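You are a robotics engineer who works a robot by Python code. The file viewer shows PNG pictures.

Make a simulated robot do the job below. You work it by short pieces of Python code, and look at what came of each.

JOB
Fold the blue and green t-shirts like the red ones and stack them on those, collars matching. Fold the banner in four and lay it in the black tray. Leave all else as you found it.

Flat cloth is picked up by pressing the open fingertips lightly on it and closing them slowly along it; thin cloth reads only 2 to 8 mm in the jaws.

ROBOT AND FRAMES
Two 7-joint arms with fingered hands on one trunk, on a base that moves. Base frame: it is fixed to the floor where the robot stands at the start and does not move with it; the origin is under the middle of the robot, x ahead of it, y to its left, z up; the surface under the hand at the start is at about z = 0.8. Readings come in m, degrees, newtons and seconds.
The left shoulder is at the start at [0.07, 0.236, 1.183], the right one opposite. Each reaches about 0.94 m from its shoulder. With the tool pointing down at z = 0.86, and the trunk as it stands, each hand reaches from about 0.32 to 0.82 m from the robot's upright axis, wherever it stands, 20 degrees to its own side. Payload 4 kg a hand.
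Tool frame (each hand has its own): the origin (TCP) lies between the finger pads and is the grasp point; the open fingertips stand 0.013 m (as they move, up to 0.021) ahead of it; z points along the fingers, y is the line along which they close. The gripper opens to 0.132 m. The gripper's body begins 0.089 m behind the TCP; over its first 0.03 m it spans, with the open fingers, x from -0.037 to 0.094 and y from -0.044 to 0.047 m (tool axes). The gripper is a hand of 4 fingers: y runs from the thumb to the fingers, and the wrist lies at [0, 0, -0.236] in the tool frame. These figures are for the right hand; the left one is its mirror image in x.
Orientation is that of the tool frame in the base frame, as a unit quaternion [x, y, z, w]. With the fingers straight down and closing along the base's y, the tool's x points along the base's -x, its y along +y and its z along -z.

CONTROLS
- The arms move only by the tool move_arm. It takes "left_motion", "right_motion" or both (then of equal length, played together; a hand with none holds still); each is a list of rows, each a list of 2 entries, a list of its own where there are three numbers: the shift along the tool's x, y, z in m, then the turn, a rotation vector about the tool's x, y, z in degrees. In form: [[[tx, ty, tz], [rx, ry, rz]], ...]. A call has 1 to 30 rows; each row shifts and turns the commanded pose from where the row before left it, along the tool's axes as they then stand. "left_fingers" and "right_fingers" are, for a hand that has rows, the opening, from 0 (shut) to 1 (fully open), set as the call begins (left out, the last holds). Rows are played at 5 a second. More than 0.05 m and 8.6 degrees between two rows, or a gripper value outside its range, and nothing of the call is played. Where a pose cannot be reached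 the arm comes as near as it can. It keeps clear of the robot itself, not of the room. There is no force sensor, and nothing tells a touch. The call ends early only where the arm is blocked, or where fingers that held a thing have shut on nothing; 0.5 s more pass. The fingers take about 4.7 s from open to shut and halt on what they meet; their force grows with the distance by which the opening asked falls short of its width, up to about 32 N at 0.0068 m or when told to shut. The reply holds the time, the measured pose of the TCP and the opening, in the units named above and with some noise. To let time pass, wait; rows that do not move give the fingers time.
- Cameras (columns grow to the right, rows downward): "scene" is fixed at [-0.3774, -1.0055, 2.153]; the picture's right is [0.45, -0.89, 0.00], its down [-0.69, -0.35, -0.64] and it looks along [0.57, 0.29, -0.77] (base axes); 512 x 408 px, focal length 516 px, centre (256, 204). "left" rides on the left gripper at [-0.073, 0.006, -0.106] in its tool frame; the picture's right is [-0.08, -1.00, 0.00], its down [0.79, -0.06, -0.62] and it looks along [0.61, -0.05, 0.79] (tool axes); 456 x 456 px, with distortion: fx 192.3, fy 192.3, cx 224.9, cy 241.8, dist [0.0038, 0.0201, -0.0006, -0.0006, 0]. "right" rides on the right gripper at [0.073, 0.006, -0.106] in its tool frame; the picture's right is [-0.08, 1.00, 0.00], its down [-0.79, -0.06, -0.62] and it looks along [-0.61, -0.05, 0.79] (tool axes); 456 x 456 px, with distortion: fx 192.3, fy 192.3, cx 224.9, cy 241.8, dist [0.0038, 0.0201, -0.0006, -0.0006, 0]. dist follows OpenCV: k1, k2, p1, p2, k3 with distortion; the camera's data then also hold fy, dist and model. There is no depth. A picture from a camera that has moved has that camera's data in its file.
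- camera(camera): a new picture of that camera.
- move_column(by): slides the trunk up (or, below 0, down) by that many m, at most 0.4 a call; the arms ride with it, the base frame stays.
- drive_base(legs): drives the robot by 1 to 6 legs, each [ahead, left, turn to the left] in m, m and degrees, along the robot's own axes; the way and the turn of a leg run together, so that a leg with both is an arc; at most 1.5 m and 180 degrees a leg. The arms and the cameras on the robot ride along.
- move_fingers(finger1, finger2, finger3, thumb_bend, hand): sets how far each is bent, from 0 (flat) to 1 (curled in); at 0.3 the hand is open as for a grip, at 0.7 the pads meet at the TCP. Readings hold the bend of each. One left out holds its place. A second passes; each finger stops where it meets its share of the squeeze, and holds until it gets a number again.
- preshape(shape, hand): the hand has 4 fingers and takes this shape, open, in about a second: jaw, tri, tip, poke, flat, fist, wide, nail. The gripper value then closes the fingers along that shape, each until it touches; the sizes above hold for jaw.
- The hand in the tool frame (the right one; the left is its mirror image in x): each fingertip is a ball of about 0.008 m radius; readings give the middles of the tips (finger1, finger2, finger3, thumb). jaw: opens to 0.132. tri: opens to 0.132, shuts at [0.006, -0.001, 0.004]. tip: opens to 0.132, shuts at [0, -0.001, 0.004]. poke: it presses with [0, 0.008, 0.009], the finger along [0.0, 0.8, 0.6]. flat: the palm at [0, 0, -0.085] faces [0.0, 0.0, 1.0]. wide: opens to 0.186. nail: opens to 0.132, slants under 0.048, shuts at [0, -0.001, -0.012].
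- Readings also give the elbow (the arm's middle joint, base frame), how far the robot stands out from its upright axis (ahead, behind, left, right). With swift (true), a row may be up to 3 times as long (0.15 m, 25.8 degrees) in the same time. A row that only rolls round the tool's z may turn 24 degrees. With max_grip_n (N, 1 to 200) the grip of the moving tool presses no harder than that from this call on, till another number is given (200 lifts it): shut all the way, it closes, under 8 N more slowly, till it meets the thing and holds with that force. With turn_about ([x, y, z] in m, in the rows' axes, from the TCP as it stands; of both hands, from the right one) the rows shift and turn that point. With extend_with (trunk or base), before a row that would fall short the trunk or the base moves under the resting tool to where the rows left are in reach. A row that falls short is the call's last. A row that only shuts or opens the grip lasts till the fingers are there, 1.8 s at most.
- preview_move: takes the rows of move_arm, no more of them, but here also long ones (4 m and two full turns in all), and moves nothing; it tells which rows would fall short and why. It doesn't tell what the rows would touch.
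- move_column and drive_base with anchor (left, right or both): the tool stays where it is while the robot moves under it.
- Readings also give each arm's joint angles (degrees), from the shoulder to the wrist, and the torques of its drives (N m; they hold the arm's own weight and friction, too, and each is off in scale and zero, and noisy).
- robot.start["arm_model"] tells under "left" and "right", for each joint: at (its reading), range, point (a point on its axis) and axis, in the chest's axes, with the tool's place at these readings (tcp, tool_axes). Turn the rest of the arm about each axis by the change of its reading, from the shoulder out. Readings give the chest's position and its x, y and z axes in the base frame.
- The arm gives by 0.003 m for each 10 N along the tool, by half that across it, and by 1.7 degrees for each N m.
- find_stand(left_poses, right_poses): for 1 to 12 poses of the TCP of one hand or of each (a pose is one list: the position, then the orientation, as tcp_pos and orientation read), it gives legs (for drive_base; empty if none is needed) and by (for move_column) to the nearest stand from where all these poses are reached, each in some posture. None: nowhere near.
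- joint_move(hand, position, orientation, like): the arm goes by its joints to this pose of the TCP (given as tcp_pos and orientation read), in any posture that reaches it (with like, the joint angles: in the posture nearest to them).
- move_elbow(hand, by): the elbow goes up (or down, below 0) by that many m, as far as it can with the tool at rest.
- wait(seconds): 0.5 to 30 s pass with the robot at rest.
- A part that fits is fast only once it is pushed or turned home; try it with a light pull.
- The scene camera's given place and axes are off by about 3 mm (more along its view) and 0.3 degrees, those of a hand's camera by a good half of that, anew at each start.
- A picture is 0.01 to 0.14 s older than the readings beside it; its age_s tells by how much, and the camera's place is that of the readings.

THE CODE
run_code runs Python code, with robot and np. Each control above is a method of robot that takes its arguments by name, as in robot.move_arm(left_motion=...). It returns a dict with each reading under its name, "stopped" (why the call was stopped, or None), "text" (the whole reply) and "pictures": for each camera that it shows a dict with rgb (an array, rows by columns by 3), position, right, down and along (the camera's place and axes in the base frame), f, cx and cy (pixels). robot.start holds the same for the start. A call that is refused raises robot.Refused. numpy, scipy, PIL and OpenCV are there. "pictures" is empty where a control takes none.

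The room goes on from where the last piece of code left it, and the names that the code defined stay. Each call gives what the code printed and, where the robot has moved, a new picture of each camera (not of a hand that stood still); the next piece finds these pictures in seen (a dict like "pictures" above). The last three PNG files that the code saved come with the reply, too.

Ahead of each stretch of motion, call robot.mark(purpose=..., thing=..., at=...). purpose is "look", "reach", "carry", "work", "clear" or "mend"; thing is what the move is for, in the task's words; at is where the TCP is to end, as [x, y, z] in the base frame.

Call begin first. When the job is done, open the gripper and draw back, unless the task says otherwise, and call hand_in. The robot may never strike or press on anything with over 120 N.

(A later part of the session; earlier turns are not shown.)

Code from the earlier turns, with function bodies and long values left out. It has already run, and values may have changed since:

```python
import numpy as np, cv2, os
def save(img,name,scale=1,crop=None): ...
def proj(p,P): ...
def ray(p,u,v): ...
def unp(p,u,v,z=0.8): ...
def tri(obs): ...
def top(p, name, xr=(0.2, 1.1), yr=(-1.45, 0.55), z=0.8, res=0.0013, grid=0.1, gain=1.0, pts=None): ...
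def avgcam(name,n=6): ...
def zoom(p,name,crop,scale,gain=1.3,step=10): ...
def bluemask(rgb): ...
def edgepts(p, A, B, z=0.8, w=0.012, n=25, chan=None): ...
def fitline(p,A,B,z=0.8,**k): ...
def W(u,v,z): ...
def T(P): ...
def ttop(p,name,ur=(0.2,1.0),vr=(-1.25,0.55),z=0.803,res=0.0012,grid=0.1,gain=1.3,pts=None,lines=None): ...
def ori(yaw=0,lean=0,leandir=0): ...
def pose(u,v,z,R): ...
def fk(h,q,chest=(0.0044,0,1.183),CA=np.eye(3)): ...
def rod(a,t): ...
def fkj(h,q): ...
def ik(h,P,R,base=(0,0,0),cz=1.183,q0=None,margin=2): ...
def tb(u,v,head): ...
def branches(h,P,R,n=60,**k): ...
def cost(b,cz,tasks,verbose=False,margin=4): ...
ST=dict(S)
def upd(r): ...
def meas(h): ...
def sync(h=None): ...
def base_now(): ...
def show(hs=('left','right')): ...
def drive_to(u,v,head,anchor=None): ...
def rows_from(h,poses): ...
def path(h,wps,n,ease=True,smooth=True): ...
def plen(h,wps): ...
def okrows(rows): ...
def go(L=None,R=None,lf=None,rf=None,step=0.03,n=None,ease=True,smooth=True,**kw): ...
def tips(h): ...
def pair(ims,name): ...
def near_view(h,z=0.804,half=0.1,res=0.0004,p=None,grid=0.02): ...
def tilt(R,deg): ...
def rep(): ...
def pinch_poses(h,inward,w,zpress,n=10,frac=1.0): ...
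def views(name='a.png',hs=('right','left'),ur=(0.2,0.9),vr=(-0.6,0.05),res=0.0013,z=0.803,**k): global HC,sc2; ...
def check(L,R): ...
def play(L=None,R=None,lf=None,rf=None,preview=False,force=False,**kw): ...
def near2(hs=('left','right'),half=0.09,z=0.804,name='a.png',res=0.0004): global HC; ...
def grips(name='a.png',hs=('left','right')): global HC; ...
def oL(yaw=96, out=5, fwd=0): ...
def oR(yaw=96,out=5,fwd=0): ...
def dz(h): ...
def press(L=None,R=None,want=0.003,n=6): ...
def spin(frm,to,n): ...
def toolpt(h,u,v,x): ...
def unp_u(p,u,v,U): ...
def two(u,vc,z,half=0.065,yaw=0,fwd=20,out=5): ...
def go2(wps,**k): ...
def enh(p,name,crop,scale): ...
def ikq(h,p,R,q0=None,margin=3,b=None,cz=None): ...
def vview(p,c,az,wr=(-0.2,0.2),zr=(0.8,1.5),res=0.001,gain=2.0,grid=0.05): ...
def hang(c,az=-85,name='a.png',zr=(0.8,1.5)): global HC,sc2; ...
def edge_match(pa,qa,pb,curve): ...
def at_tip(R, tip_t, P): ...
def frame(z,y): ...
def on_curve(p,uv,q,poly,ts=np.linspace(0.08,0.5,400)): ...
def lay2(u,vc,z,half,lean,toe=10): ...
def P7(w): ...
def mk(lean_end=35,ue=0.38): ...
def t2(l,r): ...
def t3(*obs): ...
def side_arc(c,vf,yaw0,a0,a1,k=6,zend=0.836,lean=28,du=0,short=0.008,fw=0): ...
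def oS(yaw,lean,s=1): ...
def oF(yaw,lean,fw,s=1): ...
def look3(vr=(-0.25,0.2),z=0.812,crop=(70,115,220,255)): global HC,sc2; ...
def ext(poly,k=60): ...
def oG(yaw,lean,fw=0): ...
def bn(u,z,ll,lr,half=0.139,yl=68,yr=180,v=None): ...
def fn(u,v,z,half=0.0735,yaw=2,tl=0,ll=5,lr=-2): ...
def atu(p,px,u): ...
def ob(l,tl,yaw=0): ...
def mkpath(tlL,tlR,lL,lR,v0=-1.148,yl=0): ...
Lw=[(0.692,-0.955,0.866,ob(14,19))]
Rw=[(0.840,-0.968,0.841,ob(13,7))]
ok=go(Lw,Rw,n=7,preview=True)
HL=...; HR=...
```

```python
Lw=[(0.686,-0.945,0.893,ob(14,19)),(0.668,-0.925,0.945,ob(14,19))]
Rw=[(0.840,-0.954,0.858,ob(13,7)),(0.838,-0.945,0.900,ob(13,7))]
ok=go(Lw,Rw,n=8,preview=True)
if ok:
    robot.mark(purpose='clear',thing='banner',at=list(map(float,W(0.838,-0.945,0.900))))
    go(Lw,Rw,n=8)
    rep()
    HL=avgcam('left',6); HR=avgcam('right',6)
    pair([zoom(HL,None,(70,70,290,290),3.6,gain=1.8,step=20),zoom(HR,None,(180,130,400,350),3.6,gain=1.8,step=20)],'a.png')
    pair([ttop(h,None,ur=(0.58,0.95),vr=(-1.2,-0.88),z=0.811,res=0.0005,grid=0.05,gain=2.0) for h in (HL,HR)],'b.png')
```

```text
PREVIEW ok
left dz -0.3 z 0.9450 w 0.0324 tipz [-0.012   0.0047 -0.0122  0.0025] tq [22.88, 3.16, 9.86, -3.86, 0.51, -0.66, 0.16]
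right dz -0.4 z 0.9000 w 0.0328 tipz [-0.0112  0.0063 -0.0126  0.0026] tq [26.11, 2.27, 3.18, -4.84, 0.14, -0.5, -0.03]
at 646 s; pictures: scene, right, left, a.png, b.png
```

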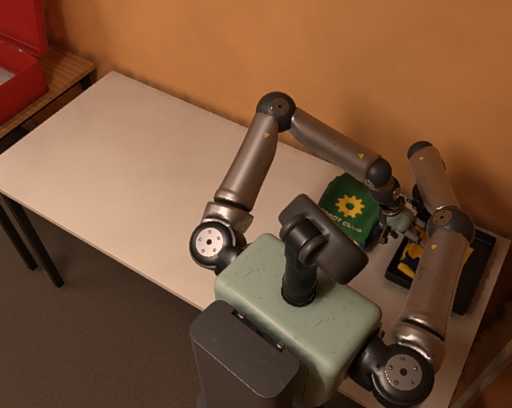

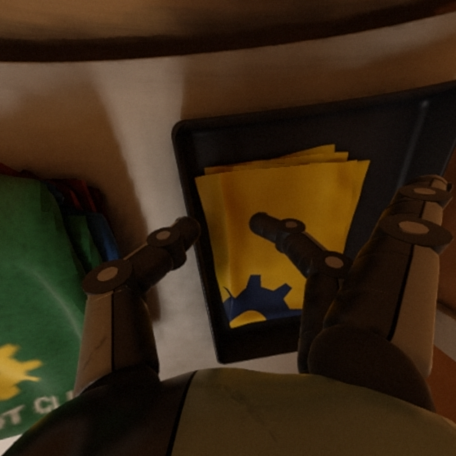

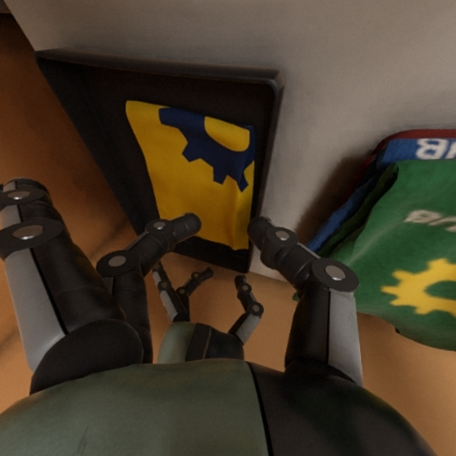

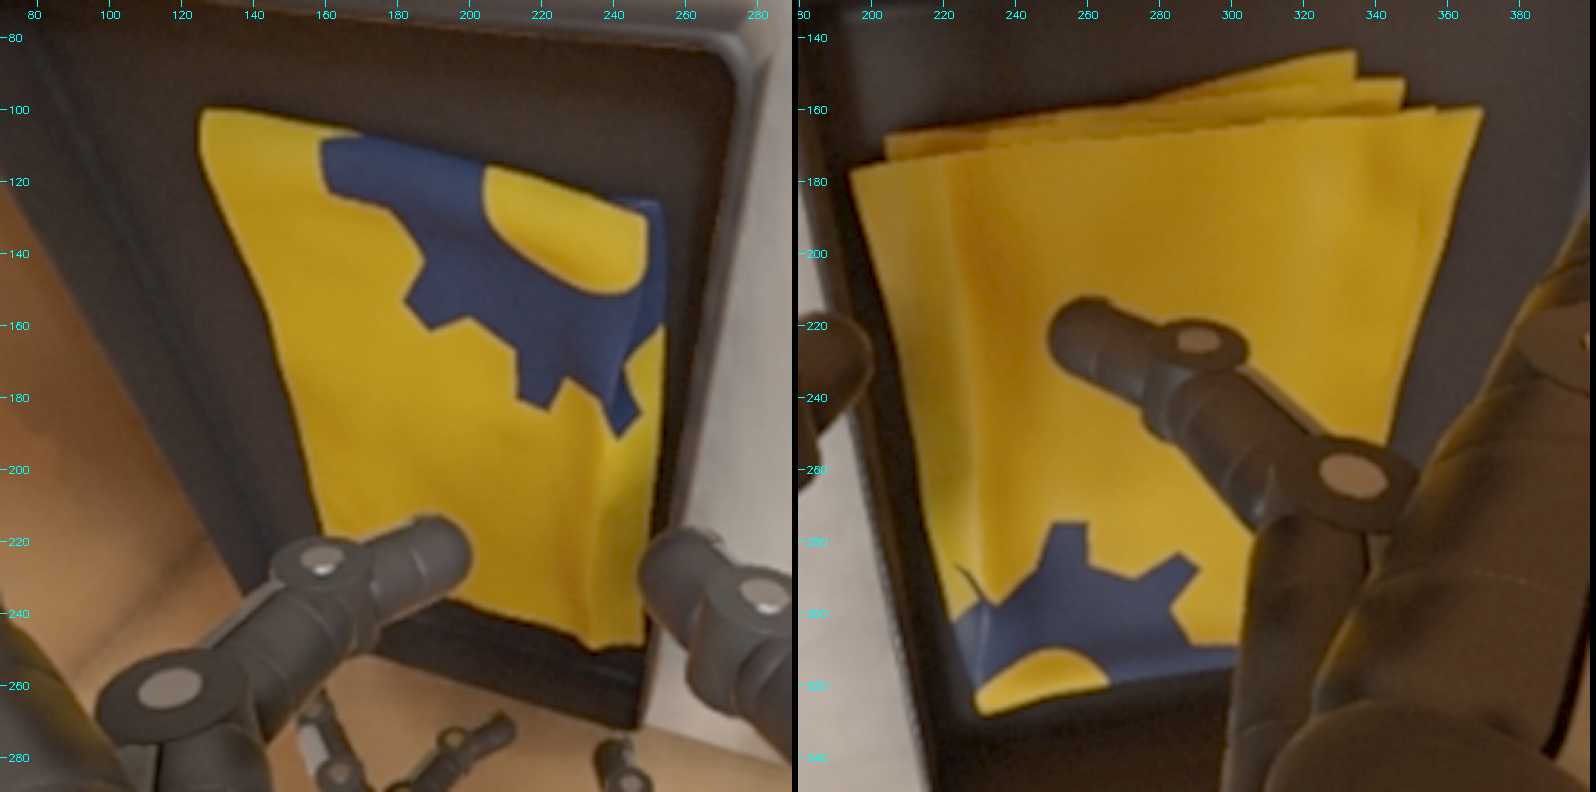

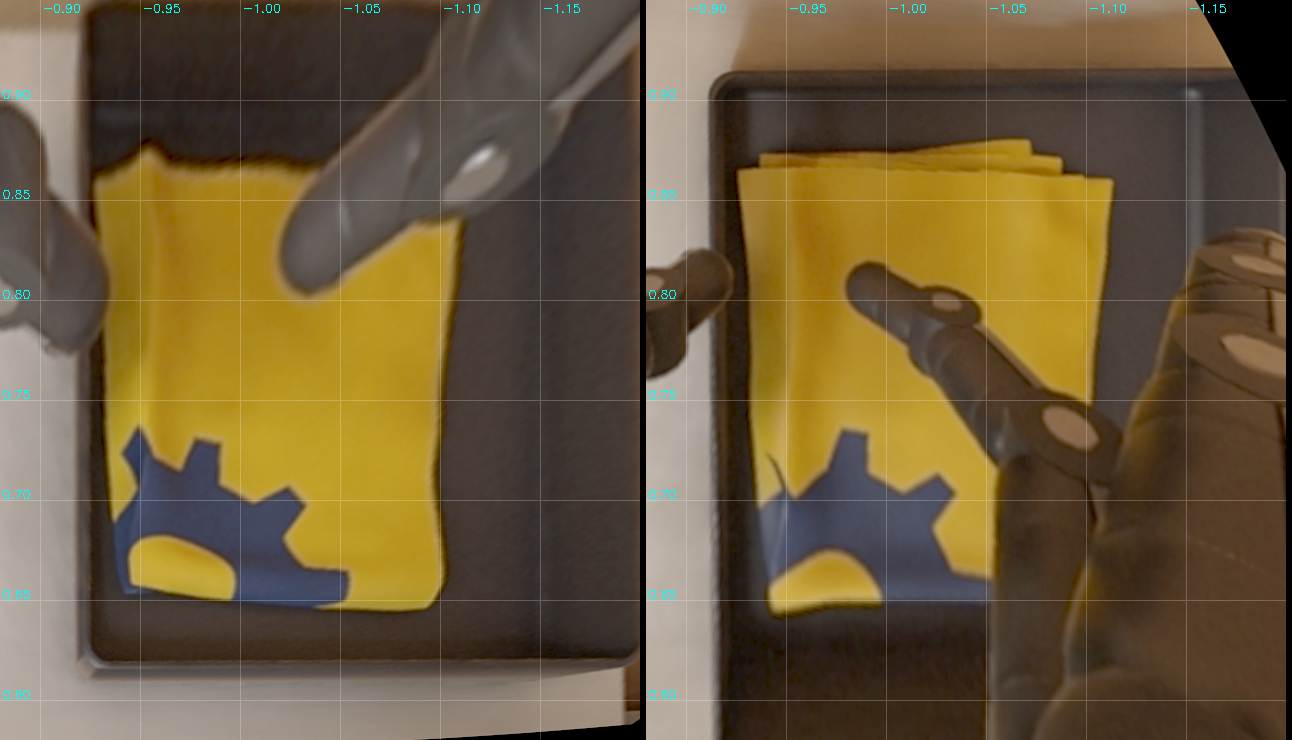

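```python
t3((HL,248,249),(HR,194.5,177))
t3((HL,234,250),(HR,220,172))
t3((HL,249,130),(HR,230,327))
t3((HL,224,183),(HR,248,275))
t3((HL,213,181),(HR,260,275))
t3((HL,189,161),(HR,286,284))
t3((HL,204,116),(HR,266,320))
print('rim'); t3((HL,247,272),(HR,174,124))
pair([zoom(avgcam('left',6),None,(270,100,456,370),3.2,gain=1.8,step=20),zoom(avgcam('right',6),None,(0,140,186,450),2.8,gain=2.0,step=20)],'a.png')
```

```text
[ 0.865 -0.927  0.808] [array([0.4, 0.2]), array([0.7, 0. ])]
[ 0.867 -0.952  0.817] [array([0., 0.]), array([0., 0.])]
[ 0.655 -0.943  0.819] [array([0.8, 0.1]), array([0.5, 0.1])]
[ 0.732 -0.976  0.806] [array([ 0., -0.]), array([0., 0.])]
[ 0.731 -0.991  0.809] [array([-0., -0.]), array([-0.,  0.])]
[ 0.709 -1.027  0.807] [array([-0.9, -0. ]), array([-0.9, -0.2])]
[ 0.65  -0.997  0.812] [array([-0.6, -0.1]), array([-0.5, -0.1])]
rim
[ 0.91  -0.919  0.83 ] [array([0.3, 0.2]), array([0.9, 0.1])]
at 646 s; pictures: a.png
```

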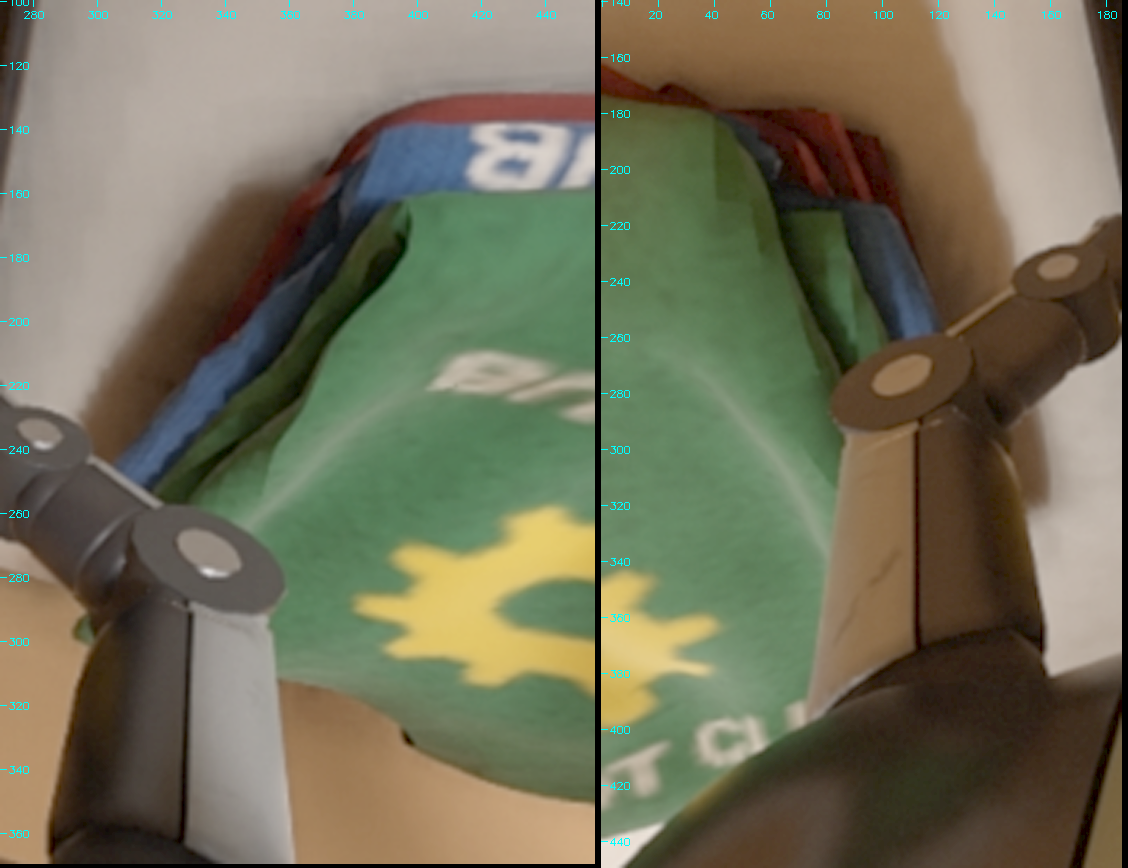

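```python
Lw=[(0.635,-0.875,1.005,ob(12,14)),(0.53,-0.75,1.05,ob(6,4))]
Rw=[(0.795,-0.975,0.985,ob(12,6)),(0.56,-1.04,1.05,ob(6,2))]
ok=go(Lw,Rw,n=18,preview=True)
if ok:
    robot.mark(purpose='clear',thing='banner',at=list(map(float,W(0.56,-1.04,1.05))))
    r=go(Lw,Rw,lf=0.132,rf=0.132,n=18)
    rep()
    S=avgcam('scene',8); HL=avgcam('left',6); HR=avgcam('right',6)
    pair([zoom(HL,None,(0,0,456,456),1.7,gain=1.8,step=50),zoom(HR,None,(0,0,456,456),1.7,gain=1.8,step=50)],'a.png')
    zoom(S,'b.png',(290,140,512,340),5,gain=1.6,step=20)
```

```text
PREVIEW ok
left dz -0.0 z 1.0500 w 0.1314 tipz [-0.012   0.0052 -0.0122  0.0033] tq [14.99, -1.14, 7.18, -5.8, 0.1, -0.34, 0.2]
right dz -0.8 z 1.0500 w 0.1307 tipz [-0.0112  0.0046 -0.0126  0.0037] tq [15.64, -1.89, 5.36, -5.31, -0.1, -0.22, -0.07]
at 650 s; pictures: scene, right, left, a.png, b.png
```

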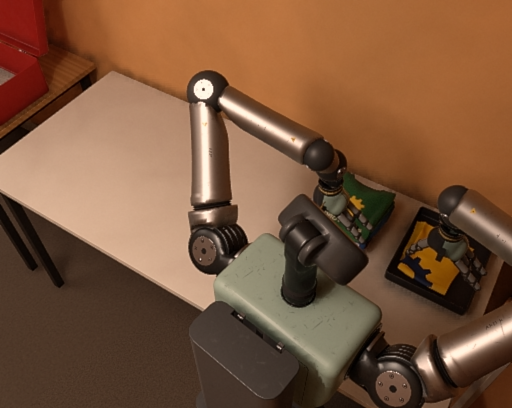

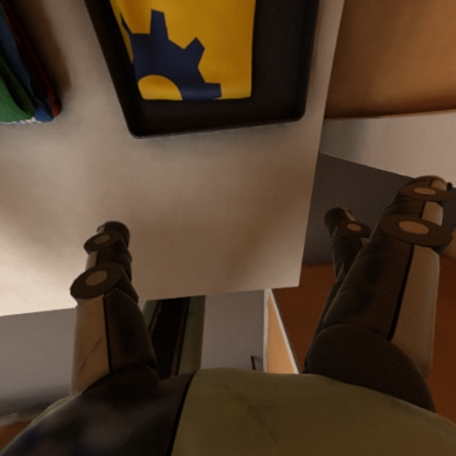

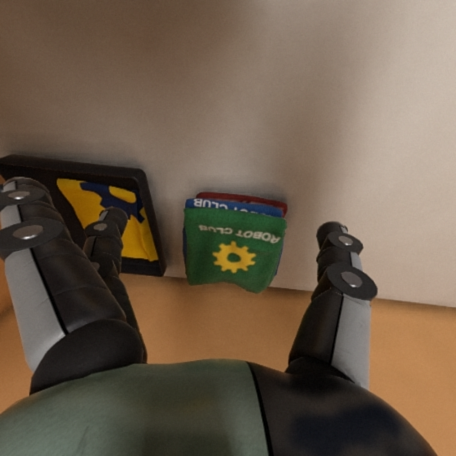

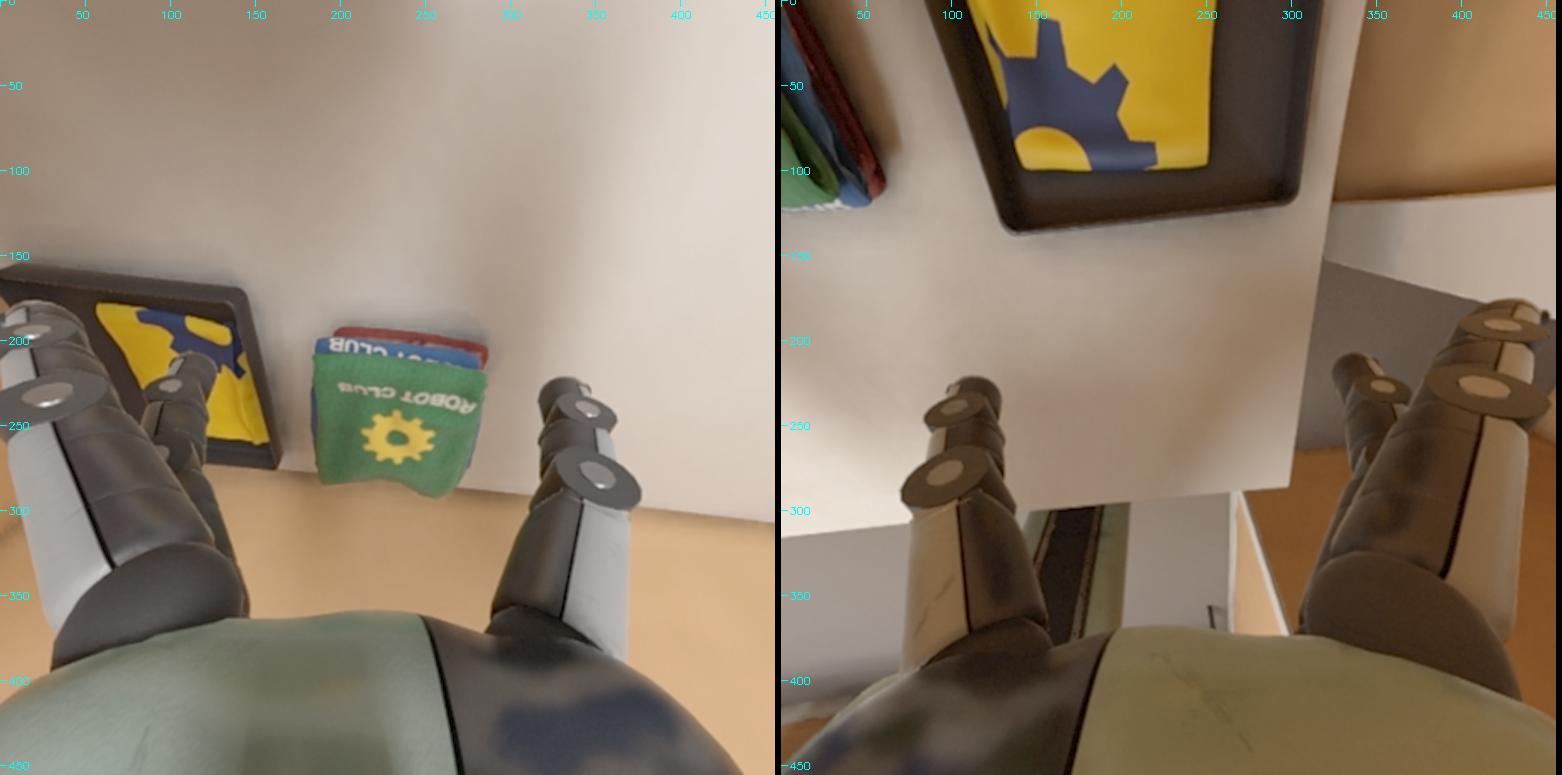

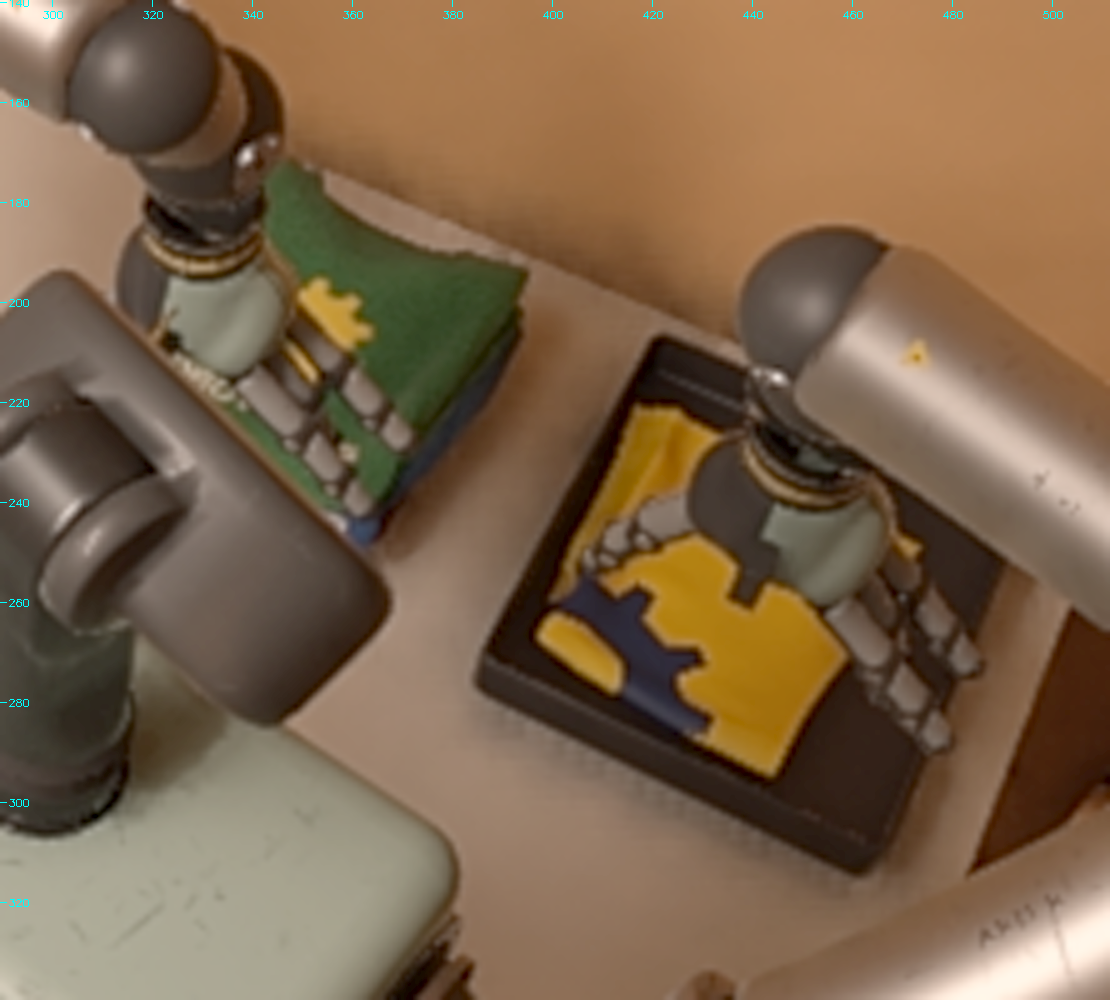

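```python
print(r['stopped'] if isinstance(r,dict) else r)
print({k:T(np.array(v)).round(3) for k,v in ST.items() if 'elbow' in k})
S0=robot.start['pictures']['scene']
pair([zoom(S0,None,(0,0,512,408),1.6,gain=1.5,step=50),zoom(S,None,(0,0,512,408),1.6,gain=1.5,step=50)],'a.png')
pair([zoom(S0,None,(300,150,512,330),3.8,gain=1.6,step=20),zoom(HL,None,(165,170,305,310),5,gain=1.4,step=20)],'b.png')
```

```text
None
{'left_elbow': array([ 0.44 , -0.446,  1.415]), 'right_elbow': array([ 0.349, -1.261,  1.41 ])}
at 650 s; pictures: a.png, b.png
```

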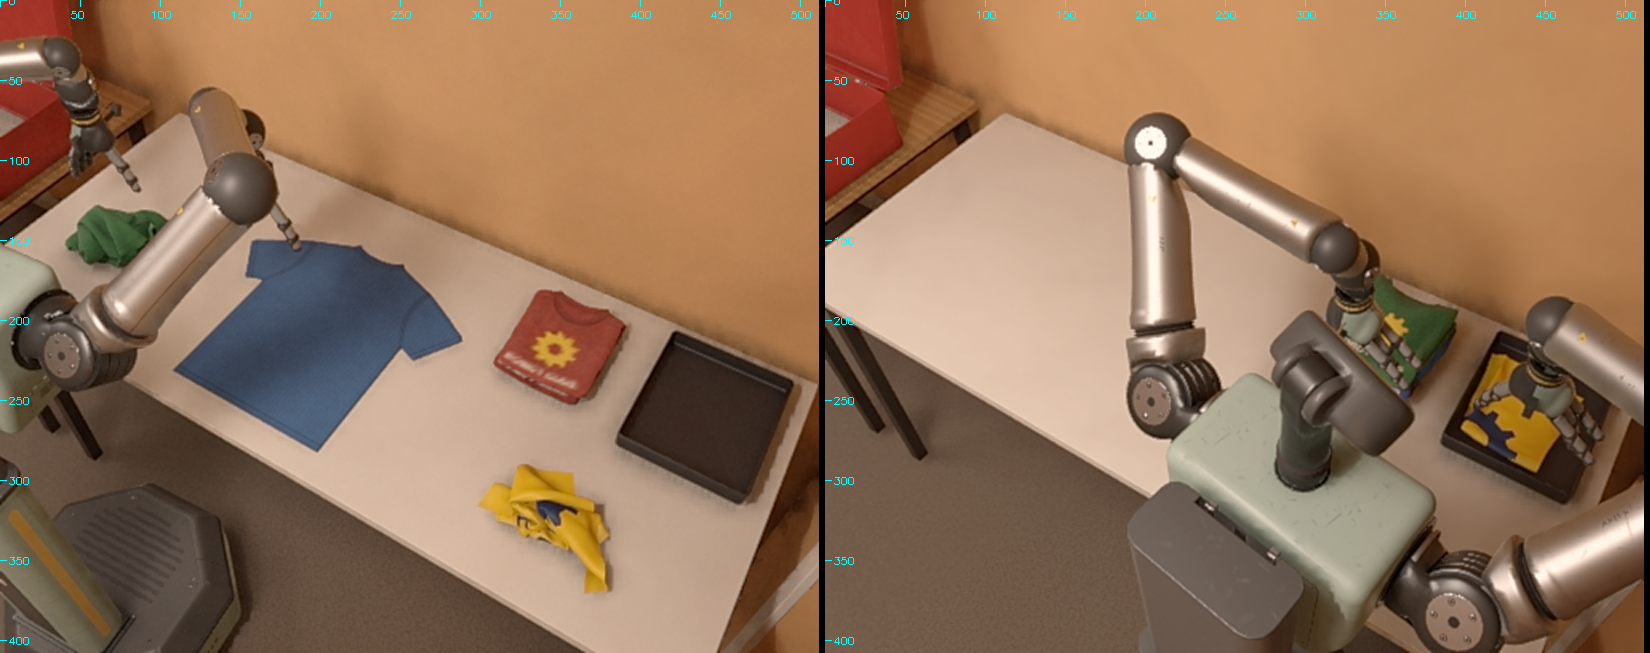

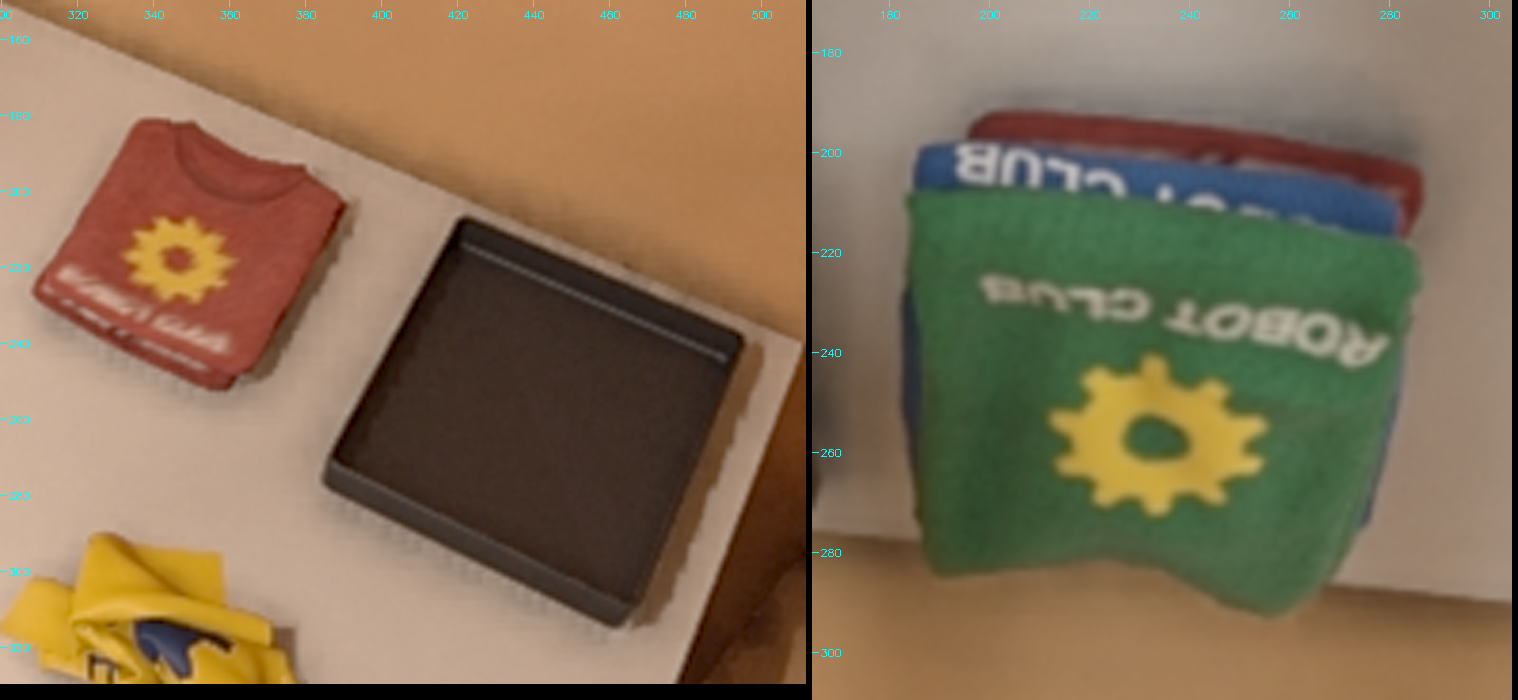

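Request:
hand_in()

```text
Handed in.
```

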